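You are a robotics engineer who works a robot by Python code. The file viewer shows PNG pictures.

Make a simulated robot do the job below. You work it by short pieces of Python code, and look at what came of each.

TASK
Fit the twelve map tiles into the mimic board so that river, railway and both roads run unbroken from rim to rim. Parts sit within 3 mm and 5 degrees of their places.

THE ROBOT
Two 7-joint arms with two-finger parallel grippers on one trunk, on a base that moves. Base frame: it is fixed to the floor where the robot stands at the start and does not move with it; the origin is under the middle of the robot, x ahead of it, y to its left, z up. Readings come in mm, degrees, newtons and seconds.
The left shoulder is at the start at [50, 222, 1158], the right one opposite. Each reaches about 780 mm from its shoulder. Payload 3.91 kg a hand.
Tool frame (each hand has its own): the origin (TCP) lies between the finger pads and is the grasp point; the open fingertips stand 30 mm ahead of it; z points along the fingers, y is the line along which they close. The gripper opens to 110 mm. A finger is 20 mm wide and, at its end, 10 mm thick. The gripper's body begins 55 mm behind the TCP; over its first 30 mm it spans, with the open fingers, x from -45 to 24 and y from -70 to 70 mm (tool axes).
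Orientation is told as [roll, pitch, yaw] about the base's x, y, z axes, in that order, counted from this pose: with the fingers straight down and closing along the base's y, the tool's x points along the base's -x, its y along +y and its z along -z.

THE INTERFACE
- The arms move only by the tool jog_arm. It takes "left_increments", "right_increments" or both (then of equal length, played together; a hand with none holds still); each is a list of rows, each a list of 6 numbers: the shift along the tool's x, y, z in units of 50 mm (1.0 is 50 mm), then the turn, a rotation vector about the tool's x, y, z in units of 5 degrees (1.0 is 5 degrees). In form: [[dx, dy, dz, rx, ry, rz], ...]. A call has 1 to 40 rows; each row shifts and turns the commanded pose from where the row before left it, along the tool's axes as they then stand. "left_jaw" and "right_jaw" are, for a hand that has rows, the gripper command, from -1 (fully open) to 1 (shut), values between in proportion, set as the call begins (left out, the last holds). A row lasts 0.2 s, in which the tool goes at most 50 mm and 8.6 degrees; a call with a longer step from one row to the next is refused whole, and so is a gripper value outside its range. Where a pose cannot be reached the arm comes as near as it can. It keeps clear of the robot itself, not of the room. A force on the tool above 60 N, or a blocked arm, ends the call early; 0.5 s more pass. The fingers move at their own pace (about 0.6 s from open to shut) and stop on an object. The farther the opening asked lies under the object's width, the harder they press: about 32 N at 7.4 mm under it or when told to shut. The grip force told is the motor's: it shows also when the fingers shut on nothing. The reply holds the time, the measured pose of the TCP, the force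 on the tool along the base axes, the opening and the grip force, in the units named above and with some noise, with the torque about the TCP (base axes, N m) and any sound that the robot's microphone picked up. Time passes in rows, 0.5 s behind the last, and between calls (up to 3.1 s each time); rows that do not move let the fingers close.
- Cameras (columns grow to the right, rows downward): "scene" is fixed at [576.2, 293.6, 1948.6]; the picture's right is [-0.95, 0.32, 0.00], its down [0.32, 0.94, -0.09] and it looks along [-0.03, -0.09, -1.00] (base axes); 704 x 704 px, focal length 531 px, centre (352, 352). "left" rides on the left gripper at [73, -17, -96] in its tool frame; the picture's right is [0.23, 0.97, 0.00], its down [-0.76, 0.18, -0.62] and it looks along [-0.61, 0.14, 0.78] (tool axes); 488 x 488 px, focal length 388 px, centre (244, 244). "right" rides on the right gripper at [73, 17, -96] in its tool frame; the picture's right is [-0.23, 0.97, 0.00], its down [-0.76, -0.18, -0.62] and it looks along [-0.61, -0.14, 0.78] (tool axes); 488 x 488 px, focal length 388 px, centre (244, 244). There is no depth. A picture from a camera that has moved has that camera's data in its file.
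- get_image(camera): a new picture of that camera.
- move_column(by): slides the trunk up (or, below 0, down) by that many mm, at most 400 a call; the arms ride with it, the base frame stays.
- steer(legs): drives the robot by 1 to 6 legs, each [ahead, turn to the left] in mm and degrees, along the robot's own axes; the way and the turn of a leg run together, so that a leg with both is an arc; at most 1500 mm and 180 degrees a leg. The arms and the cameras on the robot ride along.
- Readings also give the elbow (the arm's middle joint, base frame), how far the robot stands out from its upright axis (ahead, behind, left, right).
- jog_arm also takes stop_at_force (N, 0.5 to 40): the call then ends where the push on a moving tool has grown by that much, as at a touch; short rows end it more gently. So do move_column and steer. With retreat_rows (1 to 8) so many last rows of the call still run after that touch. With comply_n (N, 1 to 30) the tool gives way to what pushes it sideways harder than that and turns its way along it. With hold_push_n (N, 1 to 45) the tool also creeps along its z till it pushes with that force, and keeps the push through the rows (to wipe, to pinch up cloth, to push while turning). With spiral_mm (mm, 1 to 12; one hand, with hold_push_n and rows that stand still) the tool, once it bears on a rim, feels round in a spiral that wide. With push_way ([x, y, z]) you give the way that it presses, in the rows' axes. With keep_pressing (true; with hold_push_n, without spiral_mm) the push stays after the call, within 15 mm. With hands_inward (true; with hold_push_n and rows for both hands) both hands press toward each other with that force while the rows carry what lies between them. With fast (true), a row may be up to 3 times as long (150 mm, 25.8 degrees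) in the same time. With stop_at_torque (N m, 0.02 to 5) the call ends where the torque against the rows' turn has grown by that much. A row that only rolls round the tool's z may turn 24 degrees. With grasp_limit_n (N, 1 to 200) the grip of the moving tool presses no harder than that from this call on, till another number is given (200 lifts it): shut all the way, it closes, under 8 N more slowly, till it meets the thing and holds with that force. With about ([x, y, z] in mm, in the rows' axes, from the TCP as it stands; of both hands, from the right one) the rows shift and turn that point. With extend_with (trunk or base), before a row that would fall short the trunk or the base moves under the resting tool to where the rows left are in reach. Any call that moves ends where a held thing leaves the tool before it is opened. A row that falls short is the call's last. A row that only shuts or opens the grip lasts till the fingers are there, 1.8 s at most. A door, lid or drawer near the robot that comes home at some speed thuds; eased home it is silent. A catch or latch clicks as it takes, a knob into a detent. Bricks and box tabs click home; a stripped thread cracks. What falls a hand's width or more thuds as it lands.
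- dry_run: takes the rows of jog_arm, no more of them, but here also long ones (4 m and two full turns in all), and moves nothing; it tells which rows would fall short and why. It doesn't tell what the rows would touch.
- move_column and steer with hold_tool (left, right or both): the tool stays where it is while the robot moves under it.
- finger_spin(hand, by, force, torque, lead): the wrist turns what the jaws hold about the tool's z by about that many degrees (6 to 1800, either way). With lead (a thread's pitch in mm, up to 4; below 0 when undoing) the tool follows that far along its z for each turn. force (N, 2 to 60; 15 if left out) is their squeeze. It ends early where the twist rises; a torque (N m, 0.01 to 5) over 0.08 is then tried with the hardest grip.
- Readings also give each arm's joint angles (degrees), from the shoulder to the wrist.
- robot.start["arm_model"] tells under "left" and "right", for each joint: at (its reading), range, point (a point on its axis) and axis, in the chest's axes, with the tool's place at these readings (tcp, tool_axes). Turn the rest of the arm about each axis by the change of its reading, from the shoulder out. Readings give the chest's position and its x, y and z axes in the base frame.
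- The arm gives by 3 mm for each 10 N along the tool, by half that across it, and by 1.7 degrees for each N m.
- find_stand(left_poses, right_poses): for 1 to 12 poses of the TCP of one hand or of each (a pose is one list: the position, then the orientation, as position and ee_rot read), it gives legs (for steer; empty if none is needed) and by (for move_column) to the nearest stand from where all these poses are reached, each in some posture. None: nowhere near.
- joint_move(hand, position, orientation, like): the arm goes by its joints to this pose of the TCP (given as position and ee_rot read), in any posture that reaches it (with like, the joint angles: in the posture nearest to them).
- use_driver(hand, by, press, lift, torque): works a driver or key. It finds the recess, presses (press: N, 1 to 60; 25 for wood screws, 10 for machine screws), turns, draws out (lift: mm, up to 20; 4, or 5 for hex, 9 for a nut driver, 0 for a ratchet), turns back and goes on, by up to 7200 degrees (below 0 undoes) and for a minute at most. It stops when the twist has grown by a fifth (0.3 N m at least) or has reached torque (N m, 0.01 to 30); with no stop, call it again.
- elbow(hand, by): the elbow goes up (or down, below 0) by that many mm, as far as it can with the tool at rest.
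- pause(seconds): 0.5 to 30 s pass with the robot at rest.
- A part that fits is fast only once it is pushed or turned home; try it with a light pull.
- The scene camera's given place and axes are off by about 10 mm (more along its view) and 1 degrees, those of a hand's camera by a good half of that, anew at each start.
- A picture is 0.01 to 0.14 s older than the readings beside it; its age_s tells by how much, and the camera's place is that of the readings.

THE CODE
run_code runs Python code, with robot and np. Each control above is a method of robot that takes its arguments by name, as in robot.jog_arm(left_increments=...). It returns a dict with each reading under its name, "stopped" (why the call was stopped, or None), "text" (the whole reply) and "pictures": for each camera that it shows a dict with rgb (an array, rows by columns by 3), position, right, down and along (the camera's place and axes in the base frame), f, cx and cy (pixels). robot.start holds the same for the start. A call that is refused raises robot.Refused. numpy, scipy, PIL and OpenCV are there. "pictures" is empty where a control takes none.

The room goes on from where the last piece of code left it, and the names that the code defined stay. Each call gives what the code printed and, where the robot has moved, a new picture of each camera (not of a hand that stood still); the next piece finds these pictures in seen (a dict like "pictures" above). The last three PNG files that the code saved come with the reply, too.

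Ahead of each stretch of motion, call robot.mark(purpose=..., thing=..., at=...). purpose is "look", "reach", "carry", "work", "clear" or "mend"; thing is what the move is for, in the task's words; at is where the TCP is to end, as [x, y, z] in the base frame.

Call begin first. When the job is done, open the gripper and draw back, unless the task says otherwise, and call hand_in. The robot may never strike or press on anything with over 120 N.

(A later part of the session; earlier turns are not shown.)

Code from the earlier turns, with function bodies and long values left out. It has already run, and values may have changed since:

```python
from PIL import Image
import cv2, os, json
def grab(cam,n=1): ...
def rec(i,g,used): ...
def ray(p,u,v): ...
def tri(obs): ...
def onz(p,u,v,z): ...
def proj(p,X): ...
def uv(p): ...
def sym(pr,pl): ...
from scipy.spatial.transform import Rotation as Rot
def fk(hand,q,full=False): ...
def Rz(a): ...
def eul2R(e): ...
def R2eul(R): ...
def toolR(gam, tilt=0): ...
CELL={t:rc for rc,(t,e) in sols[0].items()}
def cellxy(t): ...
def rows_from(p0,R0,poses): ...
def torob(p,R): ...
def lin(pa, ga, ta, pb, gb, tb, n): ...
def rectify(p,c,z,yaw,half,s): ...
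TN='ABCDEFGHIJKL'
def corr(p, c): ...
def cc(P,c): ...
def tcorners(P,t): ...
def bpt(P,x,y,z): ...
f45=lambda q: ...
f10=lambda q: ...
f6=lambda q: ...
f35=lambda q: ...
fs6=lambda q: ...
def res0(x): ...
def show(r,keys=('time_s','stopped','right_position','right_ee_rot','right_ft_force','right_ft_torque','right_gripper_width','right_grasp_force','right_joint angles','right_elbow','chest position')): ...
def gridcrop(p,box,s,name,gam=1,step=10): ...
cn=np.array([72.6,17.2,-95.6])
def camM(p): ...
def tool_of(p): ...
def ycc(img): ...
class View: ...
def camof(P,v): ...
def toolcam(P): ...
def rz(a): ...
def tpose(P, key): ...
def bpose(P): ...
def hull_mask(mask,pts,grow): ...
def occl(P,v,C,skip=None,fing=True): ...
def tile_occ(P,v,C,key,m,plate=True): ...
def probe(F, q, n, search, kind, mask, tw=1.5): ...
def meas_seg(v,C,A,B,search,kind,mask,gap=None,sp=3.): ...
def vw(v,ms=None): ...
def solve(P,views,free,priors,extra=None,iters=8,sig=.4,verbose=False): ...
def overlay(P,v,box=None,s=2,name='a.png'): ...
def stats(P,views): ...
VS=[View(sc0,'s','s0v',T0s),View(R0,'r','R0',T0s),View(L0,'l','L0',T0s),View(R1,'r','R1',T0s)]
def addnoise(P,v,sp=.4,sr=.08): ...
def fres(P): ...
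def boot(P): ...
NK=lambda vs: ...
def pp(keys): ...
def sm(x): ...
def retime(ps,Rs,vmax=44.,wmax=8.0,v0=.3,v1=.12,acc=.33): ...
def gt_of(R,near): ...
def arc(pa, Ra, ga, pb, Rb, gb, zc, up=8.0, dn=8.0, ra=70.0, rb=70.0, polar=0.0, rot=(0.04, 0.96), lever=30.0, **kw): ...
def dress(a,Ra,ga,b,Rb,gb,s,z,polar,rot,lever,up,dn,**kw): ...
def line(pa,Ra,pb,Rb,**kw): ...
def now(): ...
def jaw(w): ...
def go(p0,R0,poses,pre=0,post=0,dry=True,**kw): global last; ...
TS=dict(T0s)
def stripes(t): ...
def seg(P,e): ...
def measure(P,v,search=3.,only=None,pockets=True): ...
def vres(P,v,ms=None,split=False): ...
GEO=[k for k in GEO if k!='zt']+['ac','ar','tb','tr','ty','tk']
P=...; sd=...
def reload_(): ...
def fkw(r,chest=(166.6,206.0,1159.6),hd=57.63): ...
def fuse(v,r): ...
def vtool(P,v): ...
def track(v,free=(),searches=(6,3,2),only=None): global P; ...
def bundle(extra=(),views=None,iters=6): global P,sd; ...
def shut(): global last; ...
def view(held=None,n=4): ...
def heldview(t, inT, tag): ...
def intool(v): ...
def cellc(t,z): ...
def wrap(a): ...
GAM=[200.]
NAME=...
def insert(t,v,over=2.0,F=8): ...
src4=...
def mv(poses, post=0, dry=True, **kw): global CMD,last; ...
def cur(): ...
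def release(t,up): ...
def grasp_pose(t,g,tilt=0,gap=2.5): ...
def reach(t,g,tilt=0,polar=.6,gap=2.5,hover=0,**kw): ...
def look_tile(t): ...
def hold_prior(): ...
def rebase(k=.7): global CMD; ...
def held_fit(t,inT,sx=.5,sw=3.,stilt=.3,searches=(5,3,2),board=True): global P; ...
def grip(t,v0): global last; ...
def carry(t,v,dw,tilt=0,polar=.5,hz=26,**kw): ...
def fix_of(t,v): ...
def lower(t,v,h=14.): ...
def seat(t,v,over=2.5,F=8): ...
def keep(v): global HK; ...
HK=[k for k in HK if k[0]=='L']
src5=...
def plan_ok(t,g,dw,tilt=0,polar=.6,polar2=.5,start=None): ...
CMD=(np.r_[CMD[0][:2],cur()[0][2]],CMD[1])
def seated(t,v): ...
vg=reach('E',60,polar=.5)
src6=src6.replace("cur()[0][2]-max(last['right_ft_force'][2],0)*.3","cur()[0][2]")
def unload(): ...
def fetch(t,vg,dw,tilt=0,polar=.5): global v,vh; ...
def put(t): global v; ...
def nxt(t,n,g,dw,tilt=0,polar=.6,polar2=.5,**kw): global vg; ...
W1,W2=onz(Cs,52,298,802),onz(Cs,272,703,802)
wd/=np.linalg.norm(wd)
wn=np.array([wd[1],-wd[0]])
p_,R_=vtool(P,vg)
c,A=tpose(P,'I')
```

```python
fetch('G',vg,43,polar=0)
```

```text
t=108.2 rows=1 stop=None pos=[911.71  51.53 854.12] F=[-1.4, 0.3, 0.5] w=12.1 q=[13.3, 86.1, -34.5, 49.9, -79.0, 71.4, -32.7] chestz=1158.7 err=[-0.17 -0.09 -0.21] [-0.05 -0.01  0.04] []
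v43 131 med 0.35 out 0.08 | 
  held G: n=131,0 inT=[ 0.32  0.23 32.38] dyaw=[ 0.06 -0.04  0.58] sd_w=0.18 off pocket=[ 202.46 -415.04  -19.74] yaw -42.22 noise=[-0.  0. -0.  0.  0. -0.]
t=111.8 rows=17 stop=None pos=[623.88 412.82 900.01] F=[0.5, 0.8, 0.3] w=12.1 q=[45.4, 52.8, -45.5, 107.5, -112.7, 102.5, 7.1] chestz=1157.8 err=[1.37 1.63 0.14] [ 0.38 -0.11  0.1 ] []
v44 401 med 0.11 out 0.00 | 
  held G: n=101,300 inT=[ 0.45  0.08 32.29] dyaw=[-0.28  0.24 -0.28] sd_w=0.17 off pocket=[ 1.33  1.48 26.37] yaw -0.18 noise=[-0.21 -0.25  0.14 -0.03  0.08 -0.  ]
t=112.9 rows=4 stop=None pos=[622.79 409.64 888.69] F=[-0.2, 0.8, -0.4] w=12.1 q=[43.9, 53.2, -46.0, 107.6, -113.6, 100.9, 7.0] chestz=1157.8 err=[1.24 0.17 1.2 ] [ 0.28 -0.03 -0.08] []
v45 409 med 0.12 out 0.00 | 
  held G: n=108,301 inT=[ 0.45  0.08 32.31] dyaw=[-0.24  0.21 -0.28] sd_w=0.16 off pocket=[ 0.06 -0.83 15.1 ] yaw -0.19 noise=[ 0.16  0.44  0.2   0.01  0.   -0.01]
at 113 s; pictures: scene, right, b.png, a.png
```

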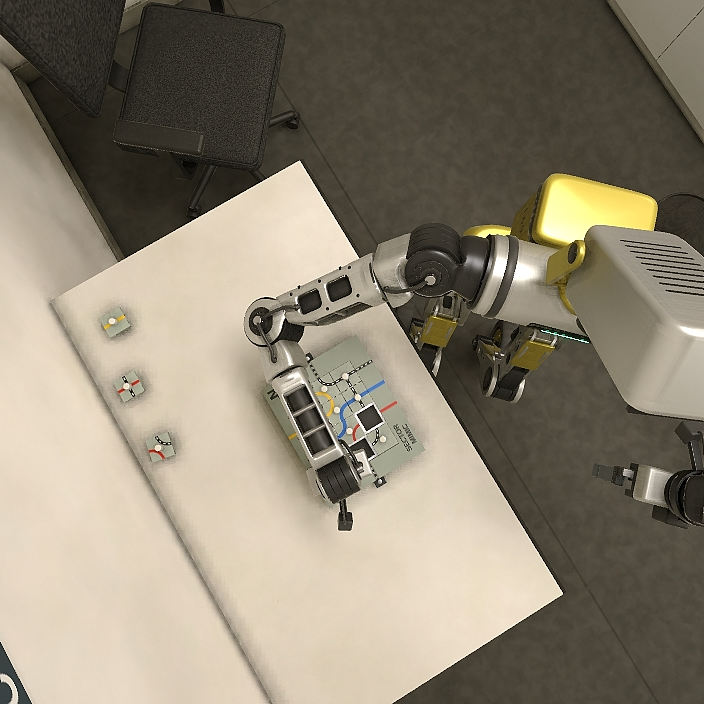

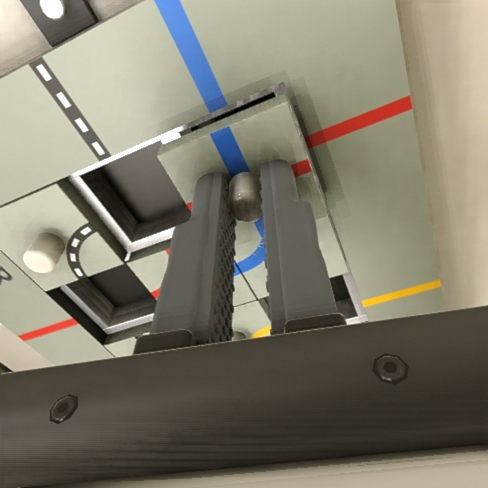

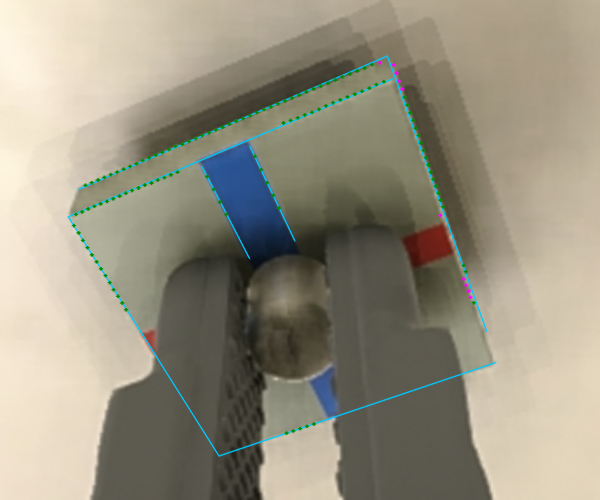

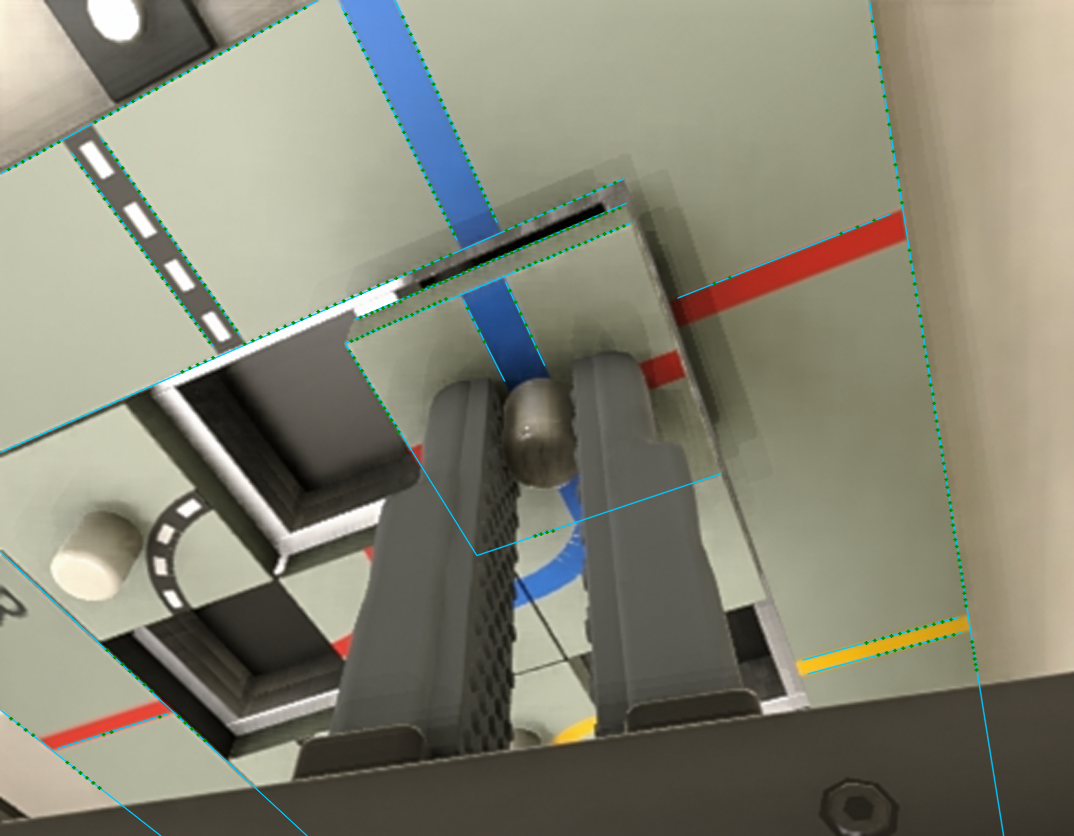

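```python
put('G')
exec(src4.replace("rz(g)[:,0]*5.5","rz(g)[:,0]*3.5"))
HB=np.array([[x,y,z] for x in(-45,24) for y in(-70,70) for z in(-55,-85)]+[[x,y,z] for x in(-50,45) for y in(-75,75) for z in(-90,-135)]+[[x,y,z] for x in(-12,12) for y in(-32,32) for z in(30,-55)],float)
def wallgap(ps):
    o=[]
    for p,R in ps:
        o.append(min(((W1[:2]-(HB@R.T+p)[:,:2])@wn).min(),(W1[:2]-(R@np.array([80,19,-105.])+p)[:2])@wn-25,(W1[:2]-(R@np.array([0,0,-190.])+p)[:2])@wn-60))
    return round(min(o),1)
def wallplan(t,g,dw,tilt):
    pb,Rb=grasp_pose(t,g,tilt); a=arc(*CMD,GAM[0],pb,Rb,g,P['zb']+40,up=14,dn=14,ra=45,rb=55,polar=0)
    d=dw+wrap(P['byaw']-P[t+'w']-dw); c=np.array([P[t+'x'],P[t+'y'],P['zt']+P['h1']]); pc_=cellc(t,P['zb'])+rz(d)@(pb-c)
    b=arc(pb,Rb,g,pc_,toolR(g+d,tilt),g+d,P['zb']+52,up=8,dn=30,polar=0)
    return wallgap(a),wallgap(b)
for t,g,dw,tl in [('J',15,-80,27),('J',25,-80,27),('J',35,-80,28),('H',8,1,27),('H',15,1,27),('F',0,-1,25),('F',-10,-1,22)]:
    print(t,g,tl,wallplan(t,g,dw,tl),plan_ok(t,g,dw,tl,0,0))
```

```text
t=114.8 rows=8 stop=None pos=[622.91 411.   873.7 ] F=[1.3, -1.2, 7.1] w=12.1 q=[42.7, 52.6, -47.0, 106.4, -115.2, 99.1, 6.5] chestz=1157.9 err=[1.59 0.74 3.8 ] [ 0.21 -0.13 -0.27] []
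v46 310 med 0.12 out 0.00 | 
  held G: n=65,245 inT=[ 0.25  0.16 32.38] dyaw=[-0.02 -0.09 -0.23] sd_w=0.19 off pocket=[-0.24  0.09 -0.2 ] yaw -0.09 noise=[-0.6   0.19 -0.03 -0.06  0.01  0.04]
J 15 27 (np.float64(14.8), np.float64(15.0)) (16, 16, 'right hand would fall short: row 28, 29, 30 (row 28: joint 6, 7 at its end (1 is at the shoulder); short by 6.0 mm and 1.0 degrees; another posture of the arm reaches the last pose; with extend_with the robot looks for a place from which the rows are in reach)')
J 25 27 (np.float64(11.9), np.float64(12.1)) (15, 16, 'right hand would fall short: row 28, 29 (row 28: joint 6, 7 at its end (1 is at the shoulder); short by 8.0 mm and 1.0 degrees; another posture of the arm reaches the last pose; with extend_with the robot looks for a place from which the rows are in reach)')
J 35 28 (np.float64(12.1), np.float64(12.4)) (14, 16, 'every row is in reach')
H 8 27 (np.float64(21.0), np.float64(21.2)) (17, 17, 'right hand would fall short: row 30 (row 30: joint 4, 6 at its end (1 is at the shoulder); short by 10.0 mm and 0.0 degrees; another posture of the arm reaches the last pose; with extend_with the robot looks for a place from which the rows are in reach)')
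H 15 27 (np.float64(18.6), np.float64(18.8)) (17, 17, 'right hand would fall short: row 29, 30, 31 (row 29: joint 4 at its end (1 is at the shoulder); short by 12.0 mm and 0.0 degrees; another posture of the arm reaches the last pose; with extend_with the robot looks for a place from which the rows are in reach)')
F 0 25 (np.float64(57.0), np.float64(57.1)) (19, 17, 'every row is in reach')
F -10 22 (np.float64(53.5), np.float64(53.6)) (20, 17, 'every row is in reach')
at 115 s; pictures: scene, right, b.png
```

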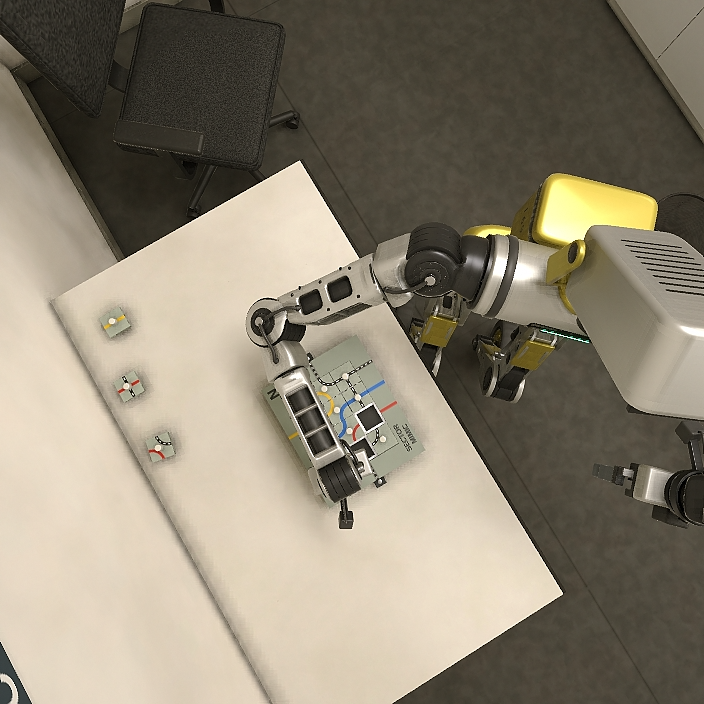

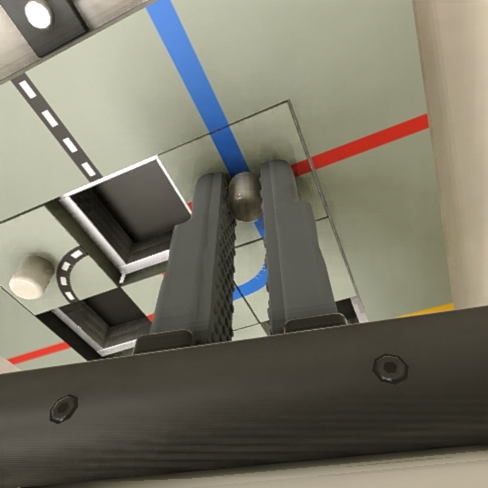

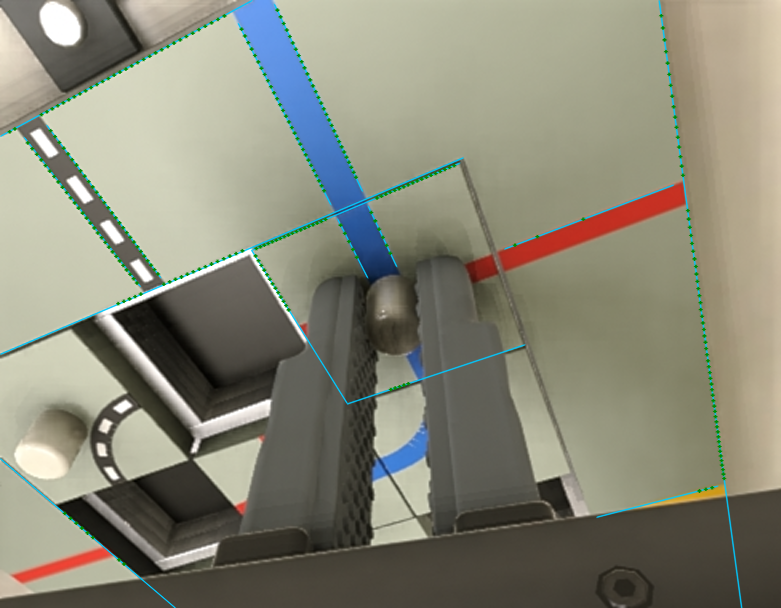

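```python
def short(x): return 'ok' if 'every row' in x[2] else x[2][29:125]
for t,dw,gs in [('J',-80,(5,20,30,35,40,45)),('H',1,(-15,-8,0)),('F',-1,(-10,5))]:
    for g in gs:
        for tl in ((28,31) if t!='F' else (22,)):
            print(t,g,tl,wallplan(t,g,dw,tl)[0],[short(plan_ok(t,g,dw,tl,0,pl)) for pl in (0,.7)])
```

```text
J 5 28 21.0 ['row 29, 30, 31 (row 29: joint 6, 7 at its end (1 is at the shoulder); short by 31.0 mm and 5.0 d', 'row 29, 30, 31 (row 29: joint 3, 7 at its end (1 is at the shoulder); short by 11.0 mm and 2.0 d']
J 5 31 29.4 ['row 29, 30, 31 (row 29: joint 6, 7 at its end (1 is at the shoulder); short by 34.0 mm and 5.0 d', 'row 29, 30, 31 (row 29: joint 3, 7 at its end (1 is at the shoulder); short by 11.0 mm and 2.0 d']
J 20 28 16.1 ['row 29, 30 (row 29: joint 6, 7 at its end (1 is at the shoulder); short by 24.0 mm and 3.0 degre', 'row 29, 30 (row 29: joint 6, 7 at its end (1 is at the shoulder); short by 21.0 mm and 2.0 degre']
J 20 31 24.5 ['row 29, 30 (row 29: joint 6, 7 at its end (1 is at the shoulder); short by 28.0 mm and 3.0 degre', 'row 29, 30 (row 29: joint 3, 7 at its end (1 is at the shoulder); short by 11.0 mm and 1.0 degre']
J 30 28 13.3 ['ok', 'ok']
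J 30 31 21.4 ['row 29 (row 29: joint 6, 7 at its end (1 is at the shoulder); short by 10.0 mm and 0.0 degrees; ', 'row 29 (row 29: joint 6, 7 at its end (1 is at the shoulder); short by 11.0 mm and 0.0 degrees; ']
J 35 28 12.1 ['ok', 'ok']
J 35 31 19.9 ['ok', 'ok']
J 40 28 11.1 ['ok', 'ok']
J 40 31 18.6 ['ok', 'ok']
J 45 28 10.2 ['ok', 'ok']
J 45 31 17.3 ['ok', 'ok']
H -15 28 31.0 ['ok', 'ok']
H -15 31 31.5 ['ok', 'ok']
H -8 28 29.7 ['ok', 'ok']
H -8 31 34.3 ['ok', 'ok']
H 0 28 26.6 ['ok', 'ok']
H 0 31 34.9 ['ok', 'ok']
F -10 22 53.5 ['ok', 'ok']
F 5 22 46.7 ['ok', 'ok']
at 115 s; pictures: scene
```

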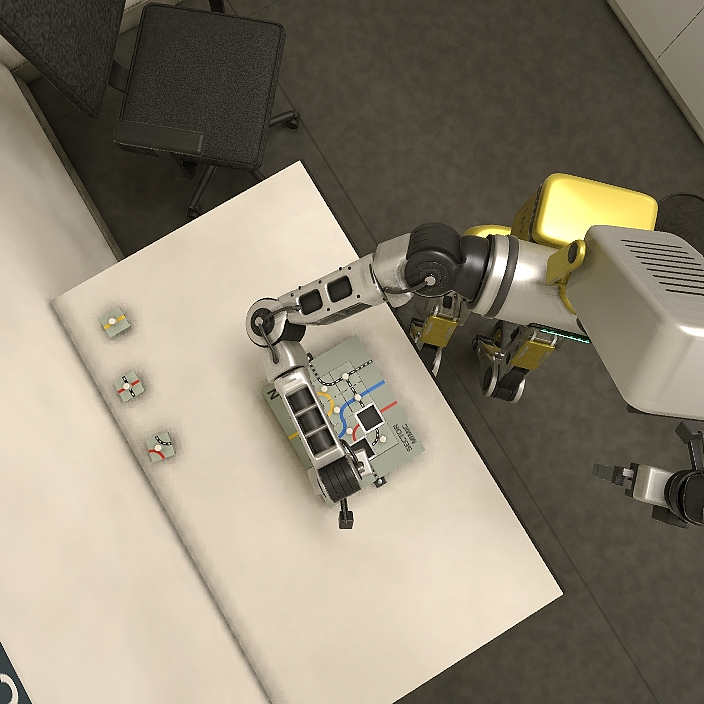

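```python
sc,_=grab('scene',4); Cs=camof(P,VS[0]); p_,R_=cur()
box=(290,450,400,550); s=9; im=gridcrop(sc,box,s,None,.8)
def dot(X,col,rad=None):
    q=(proj(Cs,X)-box[:2])*s; r_=3 if rad is None else rad*Cs['f']/((X-Cs['position'])@Cs['along'])*s
    cv2.circle(im,(int(q[0]),int(q[1])),int(r_),col,2)
dot(p_+R_@cn,(255,0,0)); dot(p_+R_@np.array([80,19,-105.]),(0,255,0),25)
for X in HB[:16]: dot(p_+R_@X,(0,255,255))
Image.fromarray(im).save('a.png')
for g in (45,50,55): print(g,wallplan('J',g,-80,31),short(plan_ok('J',g,-80,31,0,.3)))
```

```text
45 (np.float64(17.3), np.float64(17.6)) ok
50 (np.float64(16.2), np.float64(16.4)) ok
55 (np.float64(15.2), np.float64(15.4)) ok
at 115 s; pictures: scene, a.png
```

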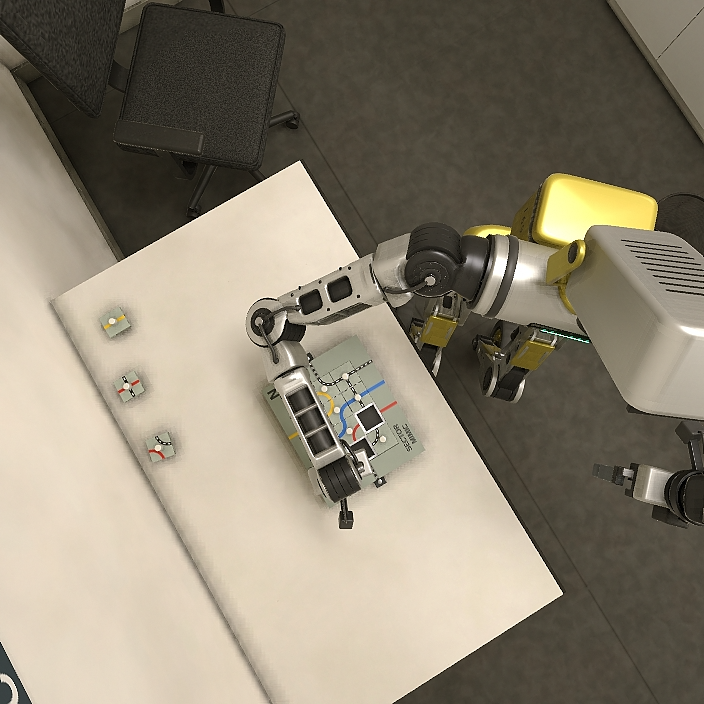

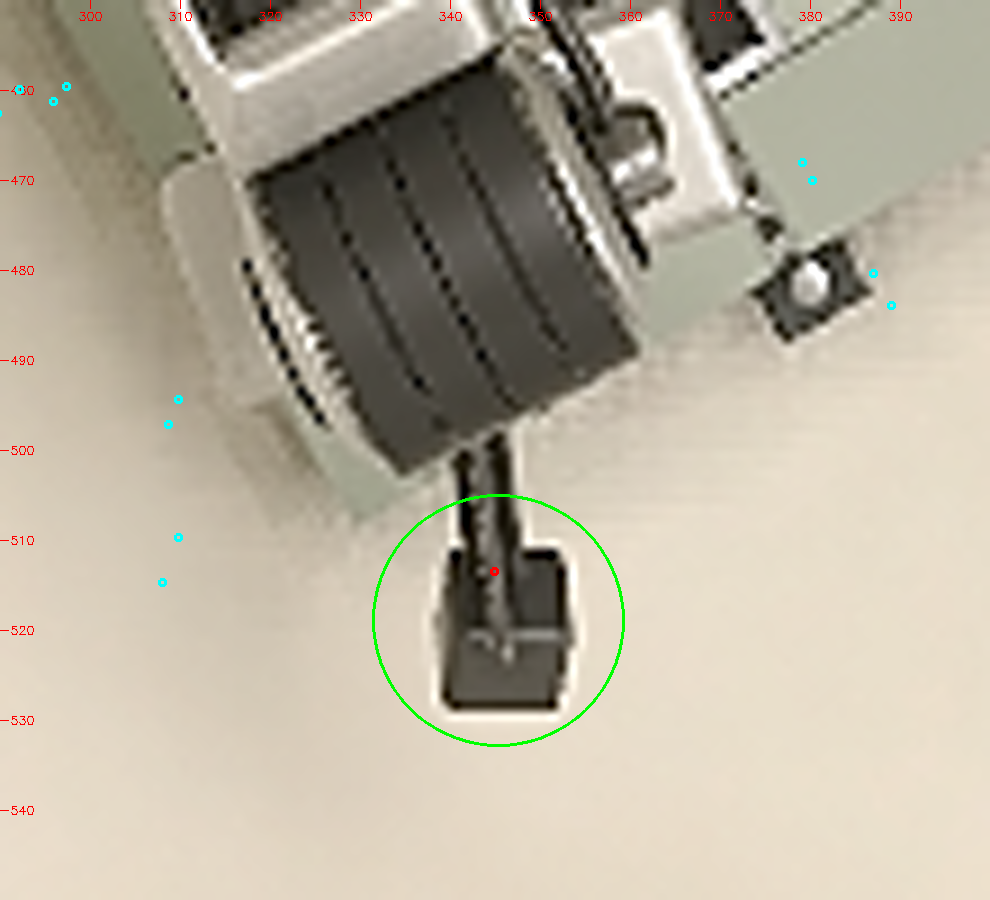

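```python
def reach_tilt(t,g,tilt,back=28,polar=0):
    pb,Rb=grasp_pose(t,g,tilt); pa=pb-Rb[:,2]*back
    ps=arc(*CMD,GAM[0],pa,Rb,g,P['zb']+42,up=14,dn=0,ra=45,rb=45,polar=polar); print('wall gap',wallgap(ps))
    robot.mark(purpose='reach',thing=NAME[t],at=[float(x) for x in pb])
    mv(ps); GAM[0]=g
    return look_tile(t)
release('G',unload()); rebase(.5)
vg=reach_tilt('J',50,31)
C=camof(P,vg); im=overlay(P,vg,None,2,None); Wl=np.array([np.r_[W1[:2]+wd*s,802] for s in np.linspace(150,650,26)]); Wl=Wl[(Wl-C['position'])@C['along']>30]
for q in proj(C,Wl): cv2.circle(im,(int(q[0]*2),int(q[1]*2)),3,(255,0,0),-1)
Image.fromarray(im).save('a.png')
```

```text
t=115.4 rows=1 stop=None pos=[622.05 410.92 872.98] F=[0.7, -0.2, 1.3] w=36.0 q=[42.8, 52.6, -47.1, 106.4, -115.2, 99.1, 6.0] chestz=1157.7 err=[0.73 0.66 0.96] [ 0.06 -0.09  0.27] []
wall gap 27.6
t=118.6 rows=14 stop=None pos=[957.27 245.7  879.01] F=[-0.9, -0.3, 1.0] w=36.2 q=[26.5, 75.0, -29.4, 59.7, -90.6, 51.8, -18.8] chestz=1157.8 err=[ 0.44  1.16 -0.36] [ 0.13  0.18 -0.08] []
v47 121 med 0.16 out 0.03 | 
tile in tool [-7.61  0.88 62.07] yaw 92.52
at 119 s; pictures: scene, right, a.png
```

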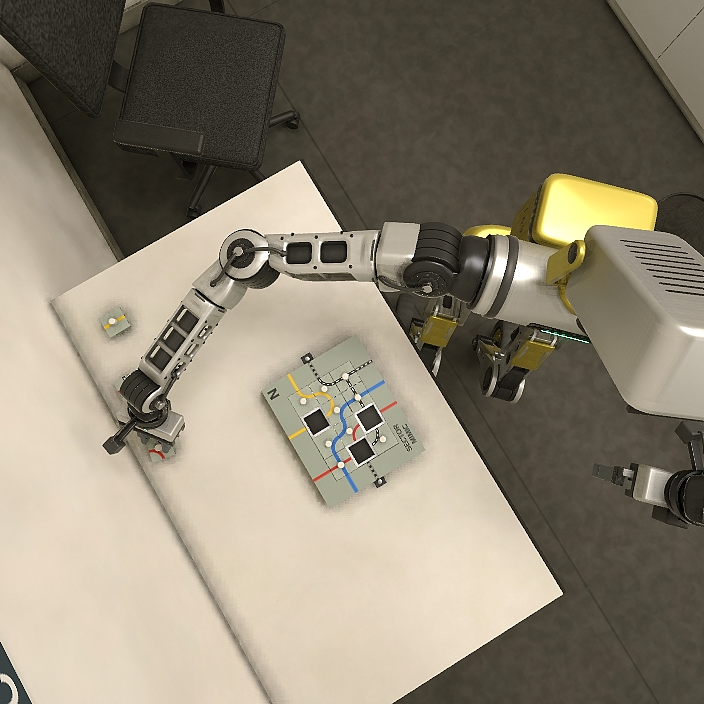

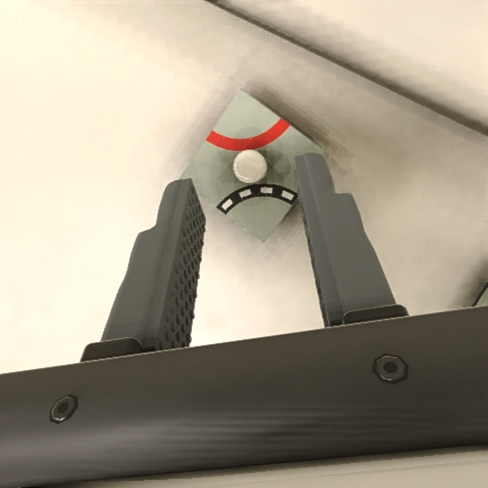

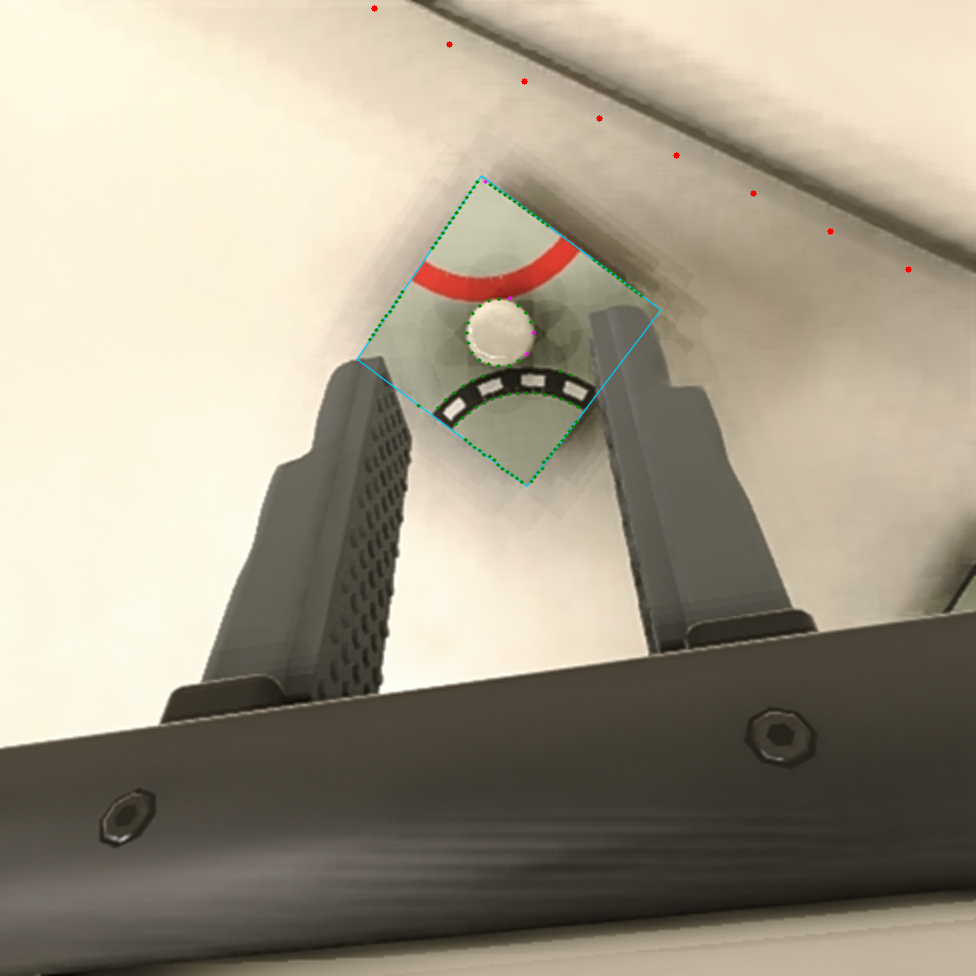

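```python
def go_in(t,g,tilt,v0):
    VS.append(v0); pb,Rb=grasp_pose(t,g,tilt,gap=2.3); p0,R0_=vtool(P,v0); tg=CMD[0]+(pb-p0); Rt=Rot.from_matrix([CMD[1],Rb@R0_.T@CMD[1]]).mean().as_matrix()
    robot.mark(purpose='reach',thing=NAME[t],at=[float(x) for x in pb])
    mv(line(*CMD,tg,Rt,vmax=16))
    v=look_tile(t); p,R=vtool(P,v); low=p+R@np.array([-10,0,30.]); top=tpose(P,t)[0]
    print('low corner over face',low[2]-top[2],'short of axis',(top-low)@rz(g)[:,0])
    overlay(P,v,(100,40,400,320),2.5,'a.png'); return v
vg=go_in('J',50,31,vg)
```

```text
t=119.9 rows=5 stop=None pos=[966.78 254.68 855.33] F=[0.6, -0.1, 0.1] w=36.2 q=[31.8, 68.8, -30.6, 51.8, -94.0, 52.4, -23.1] chestz=1157.8 err=[-0.26 -0.94 -0.08] [ 0.17  0.3  -0.07] []
v48 92 med 0.17 out 0.02 | 
tile in tool [-7.66 -0.38 34.47] yaw 92.66
low corner over face 2.629831678091932 short of axis 4.3028231731328335
at 120 s; pictures: scene, right, a.png
```

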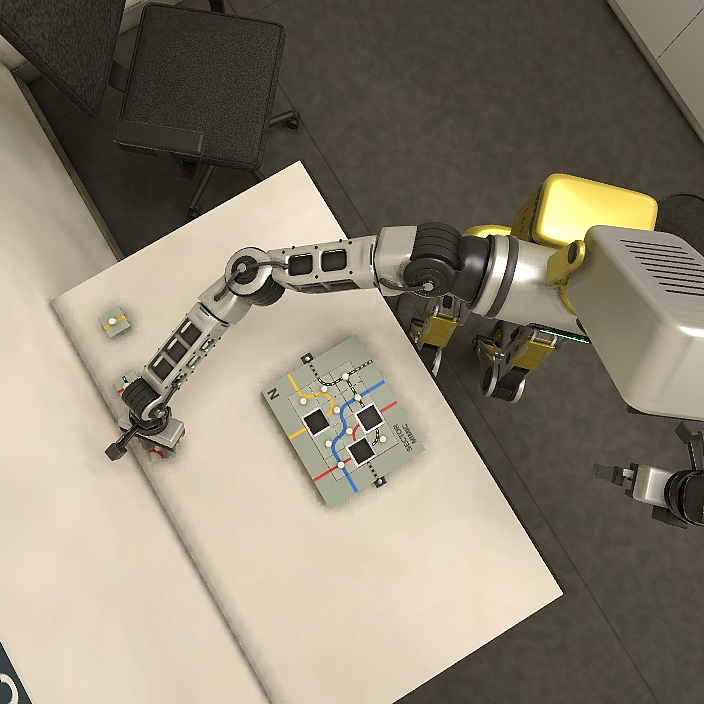

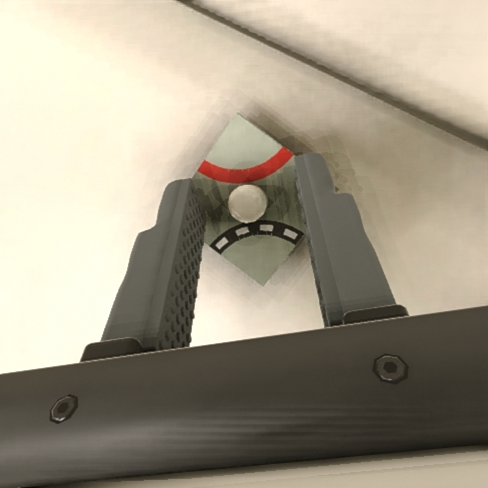

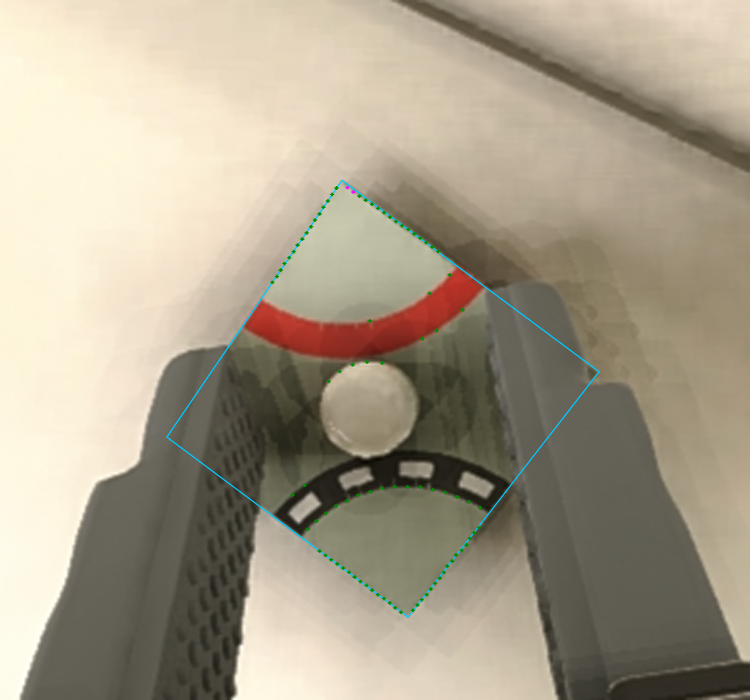

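```python
PK=lambda: [t+'P'+k for t in TN if TS[t]==t+'P' for k in 'xyzw']
def meas_placed(w,search=2.5):
    ts=[t for t in TN if w.tiles[t]==t+'P']
    if not ts: return
    w.placed=True; measure(P,w,search,ts); w.meas=[m for m in w.meas if not(m[0][1:2]=='P' and m[1][0] in 'tu')]
def report():
    for t in TN:
        if TS[t]==t+'P': print(t,CELL[t],rz(-P['byaw'])@(tpose(P,t+'P')[0]-cellc(t,P['zb'])),round(wrap(P[t+'Pw']-P['byaw']),2),'sd',[round(sd.get(t+'P'+k,9),2) for k in 'xyzw'])
for w in VS:
    if w.held: meas_placed(w)
VS.append(vg); bundle(HK+PK()); VS.pop(); report(); hold_prior()
src5=src5.replace("measure(P,v,s_,[t,'b']); P,sd_","measure(P,v,s_,[t,'b'])\n        if board: meas_placed(v,s_)\n        P,sd_"); exec(src5)
src6=src6.replace("if m[0]=='b']","if m[0]=='b' or m[0][1:2]=='P']"); exec(src6)
p_,R_=vtool(P,vg); c,A=tpose(P,'J'); vg.inT=(R_.T@(c-p_),R_.T@A); print(vg.inT[0])
VS.append(vg); rebase()
vh=grip('J',vg); overlay(P,vh,(130,70,370,320),2.5,'b.png')
v=carry('J',vh,-80,tilt=31,polar=.3)
overlay(P,v,(0,0,488,380),2.2,'a.png');
```

```text
v44 355 med 0.09 out 0.01 | v45 355 med 0.10 out 0.00 | v46 299 med 0.13 out 0.00 | v47 121 med 0.17 out 0.03 | v48 92 med 0.17 out 0.02 | 
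A (2, 0) [-0.17 -0.44  0.27] 0.25 sd [0.37, 0.37, 0.52, 0.19]
B (1, 2) [0.38 0.37 0.08] 0.01 sd [0.09, 0.08, 0.31, 0.05]
C (2, 3) [ 0.05 -0.47 -0.15] -0.09 sd [0.13, 0.25, 0.47, 0.08]
D (2, 2) [-0.16  0.27  0.08] 0.43 sd [0.09, 0.09, 0.31, 0.05]
E (0, 1) [-0.25  0.19  0.05] -0.2 sd [0.16, 0.13, 0.31, 0.29]
G (0, 0) [-0.07  0.03 -0.17] -0.01 sd [2.0, 2.0, 2.0, 3.0]
I (1, 3) [-0.07  0.07 -0.17] -0.01 sd [2.0, 2.0, 2.0, 3.0]
K (0, 3) [-0.25  0.54  1.4 ] 0.24 sd [0.28, 0.28, 0.56, 0.18]
L (1, 1) [-0.06  0.17  0.09] -0.17 sd [0.09, 0.09, 0.31, 0.05]
[-7.7  -0.45 34.26]
t=120.5 rows=1 stop=None pos=[967.05 254.97 854.95] F=[-0.1, -0.4, 0.0] w=12.2 q=[31.5, 68.9, -30.7, 52.2, -94.2, 51.9, -22.7] chestz=1157.8 err=[ 0.18  0.01 -0.4 ] [ 0.08 -0.18 -0.03] []
v49 62 med 0.19 out 0.02 | 
  held J: n=62,0 inT=[-7.9  -0.03 34.2 ] dyaw=[ 0.09  0.06 -0.13] sd_w=0.16 off pocket=[ 359.67 -222.24  -20.07] yaw 79.72 noise=[ 0.  0.  0.  0. -0.  0.]
t=124.3 rows=17 stop=None pos=[566.42 406.68 900.42] F=[0.3, -0.3, -0.6] w=12.2 q=[78.6, 40.6, -95.4, 113.9, -113.3, 111.3, 160.8] chestz=1156.1 err=[ 1.81  0.87 -0.6 ] [ 0.23 -0.14  0.01] []
v50 512 med 0.16 out 0.01 | 
  held J: n=69,209 inT=[-8.23 -0.13 34.08] dyaw=[ 0.13  0.03 -0.21] sd_w=0.13 off pocket=[ 0.58  1.35 24.43] yaw -0.16 noise=[-1.29  0.1  -0.87  0.03  0.05  0.03]
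at 124 s; pictures: scene, right, b.png, a.png
```

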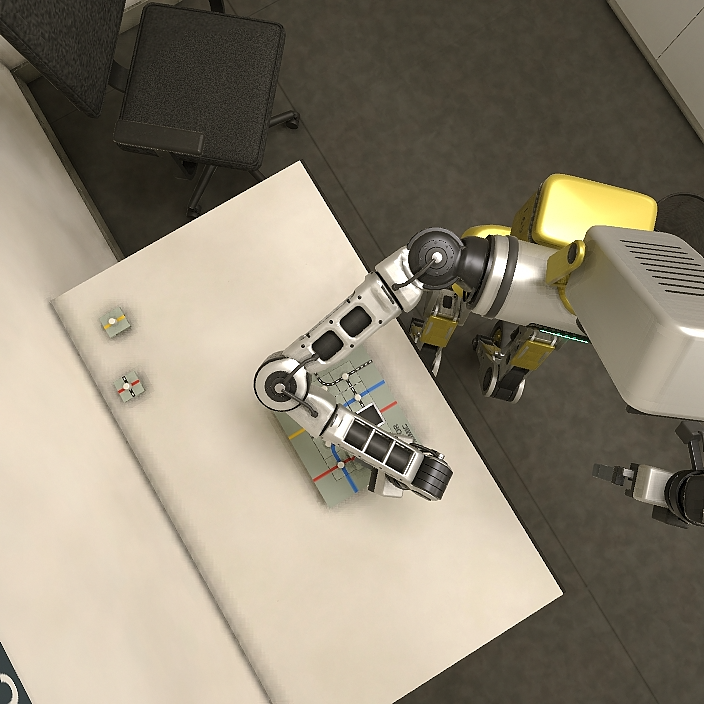

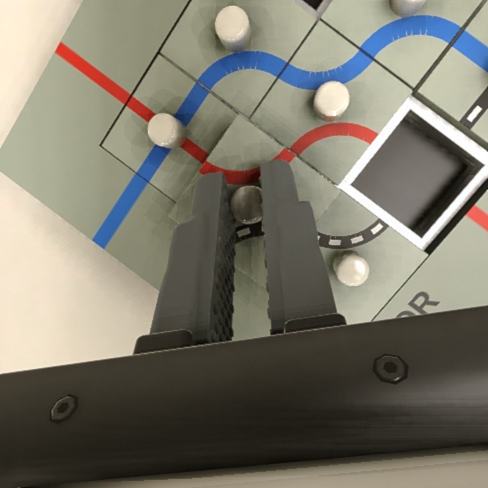

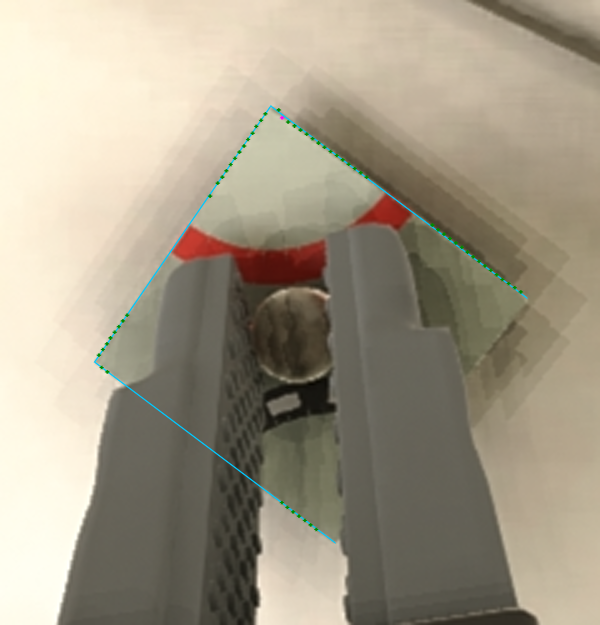

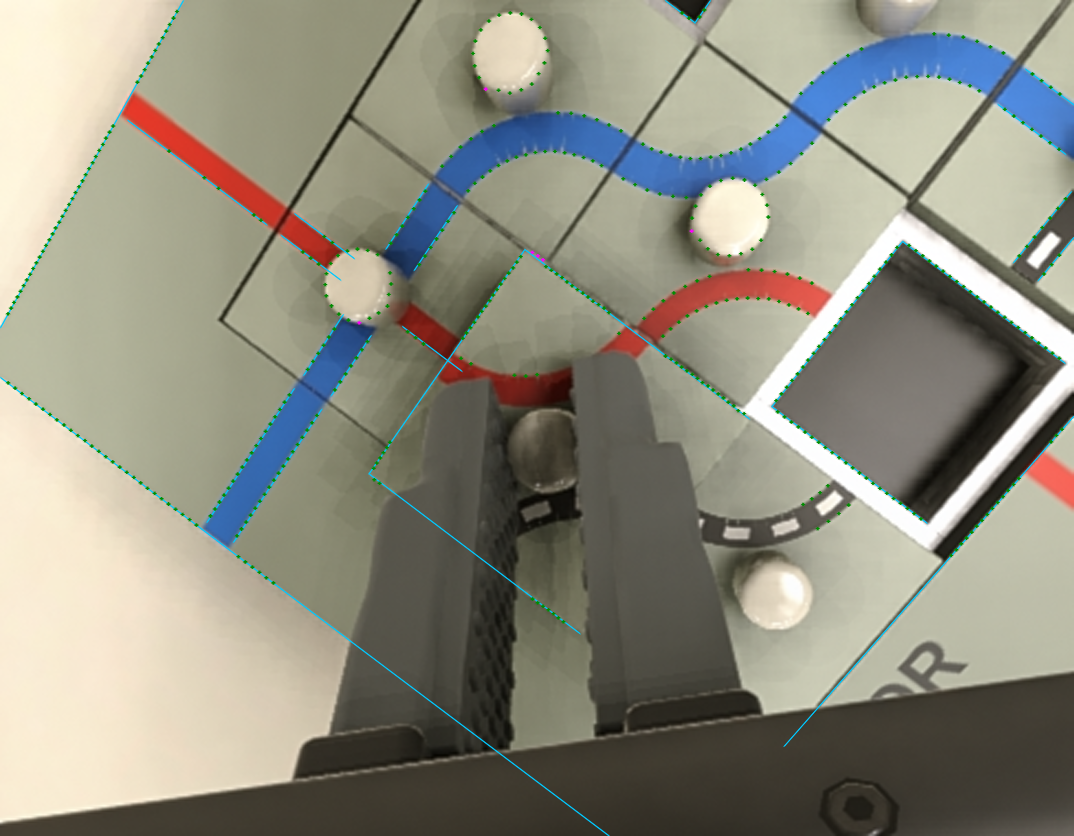

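```python
keep(v); v=lower('J',v); overlay(P,v,(100,40,400,320),3.5,'a.png');
```

```text
t=125.4 rows=4 stop=None pos=[565.96 405.6  889.01] F=[-0.4, -0.5, 0.7] w=12.2 q=[80.1, 40.3, -99.3, 113.5, -113.0, 108.3, 161.9] chestz=1156.3 err=[ 1.63  1.26 -1.59] [ 0.19 -0.16 -0.14] []
v51 492 med 0.18 out 0.01 | 
  held J: n=73,192 inT=[-8.24 -0.15 34.09] dyaw=[ 0.1   0.02 -0.23] sd_w=0.12 off pocket=[ 0.24  0.04 14.32] yaw -0.16 noise=[-0.89 -0.18  0.44  0.04  0.05  0.03]
at 125 s; pictures: scene, right, a.png
```

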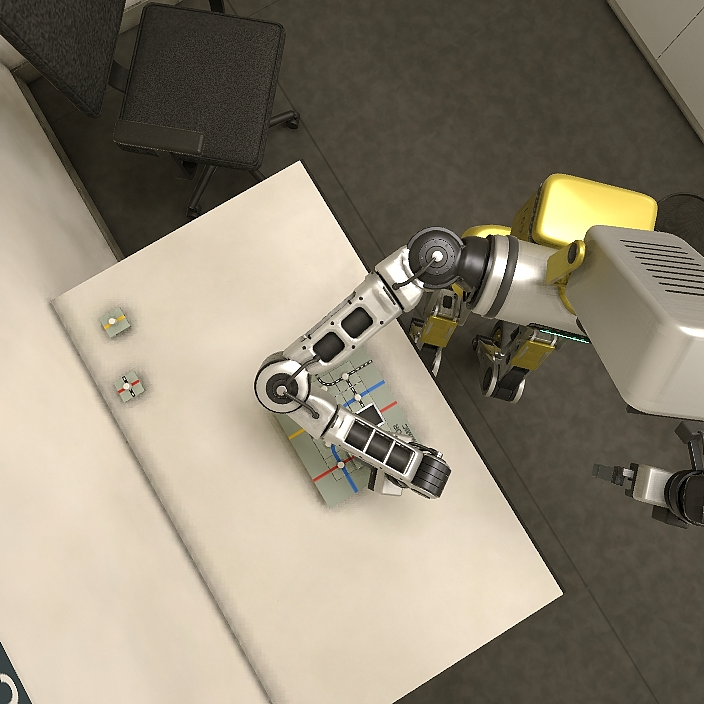

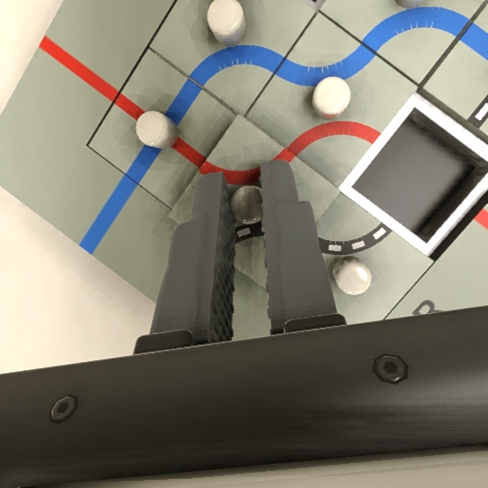

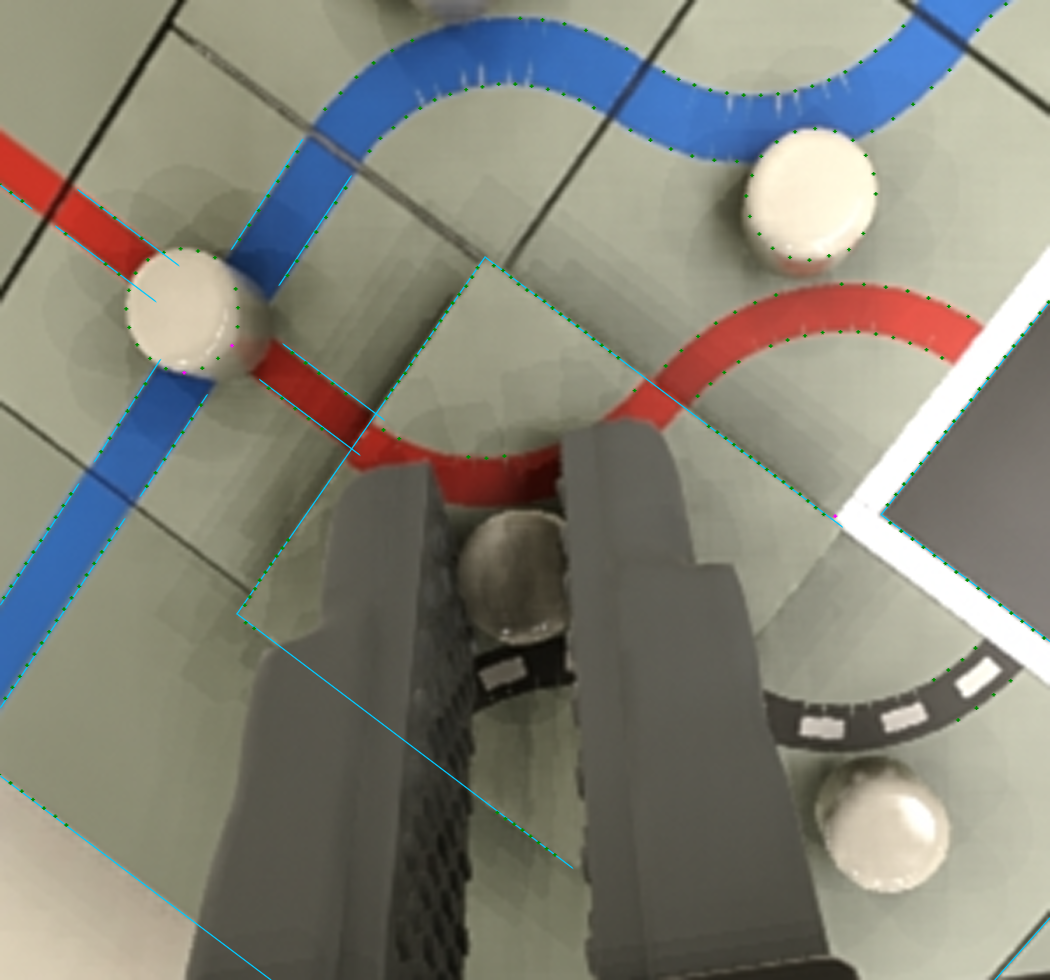

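```python
put('J')
for t,dw,g,tl in [('H',1,-10,28),('H',1,-15,27),('F',-1,-10,22)]: print(t,g,wallplan(t,g,dw,tl),short(plan_ok(t,g,dw,tl,0,.5)))
```

```text
t=127.9 rows=8 stop=stopped in row 8 (right hand): the force on the tool changed by as much as was asked; the commanded pose now lies on the row's line, as far along as the tool got pos=[564.69 405.26 875.71] F=[0.6, 0.4, 1.7] w=12.2 q=[78.6, 39.6, -100.3, 112.3, -114.7, 107.3, 162.2] chestz=1156.2 err=[0.6  1.03 1.94] [-0.03 -0.47 -0.35] []
v52 435 med 0.21 out 0.00 | 
  held J: n=70,165 inT=[-8.37 -0.09 34.13] dyaw=[ 0.06  0.06 -0.13] sd_w=0.12 off pocket=[-0.34 -0.41  0.05] yaw -0.12 noise=[-0.15 -0.24 -0.49  0.01  0.07  0.03]
H -10 (np.float64(29.8), np.float64(30.1)) ok
H -15 (np.float64(29.3), np.float64(29.5)) ok
F -10 (np.float64(52.9), np.float64(53.0)) ok
at 128 s; pictures: scene, right, b.png
```

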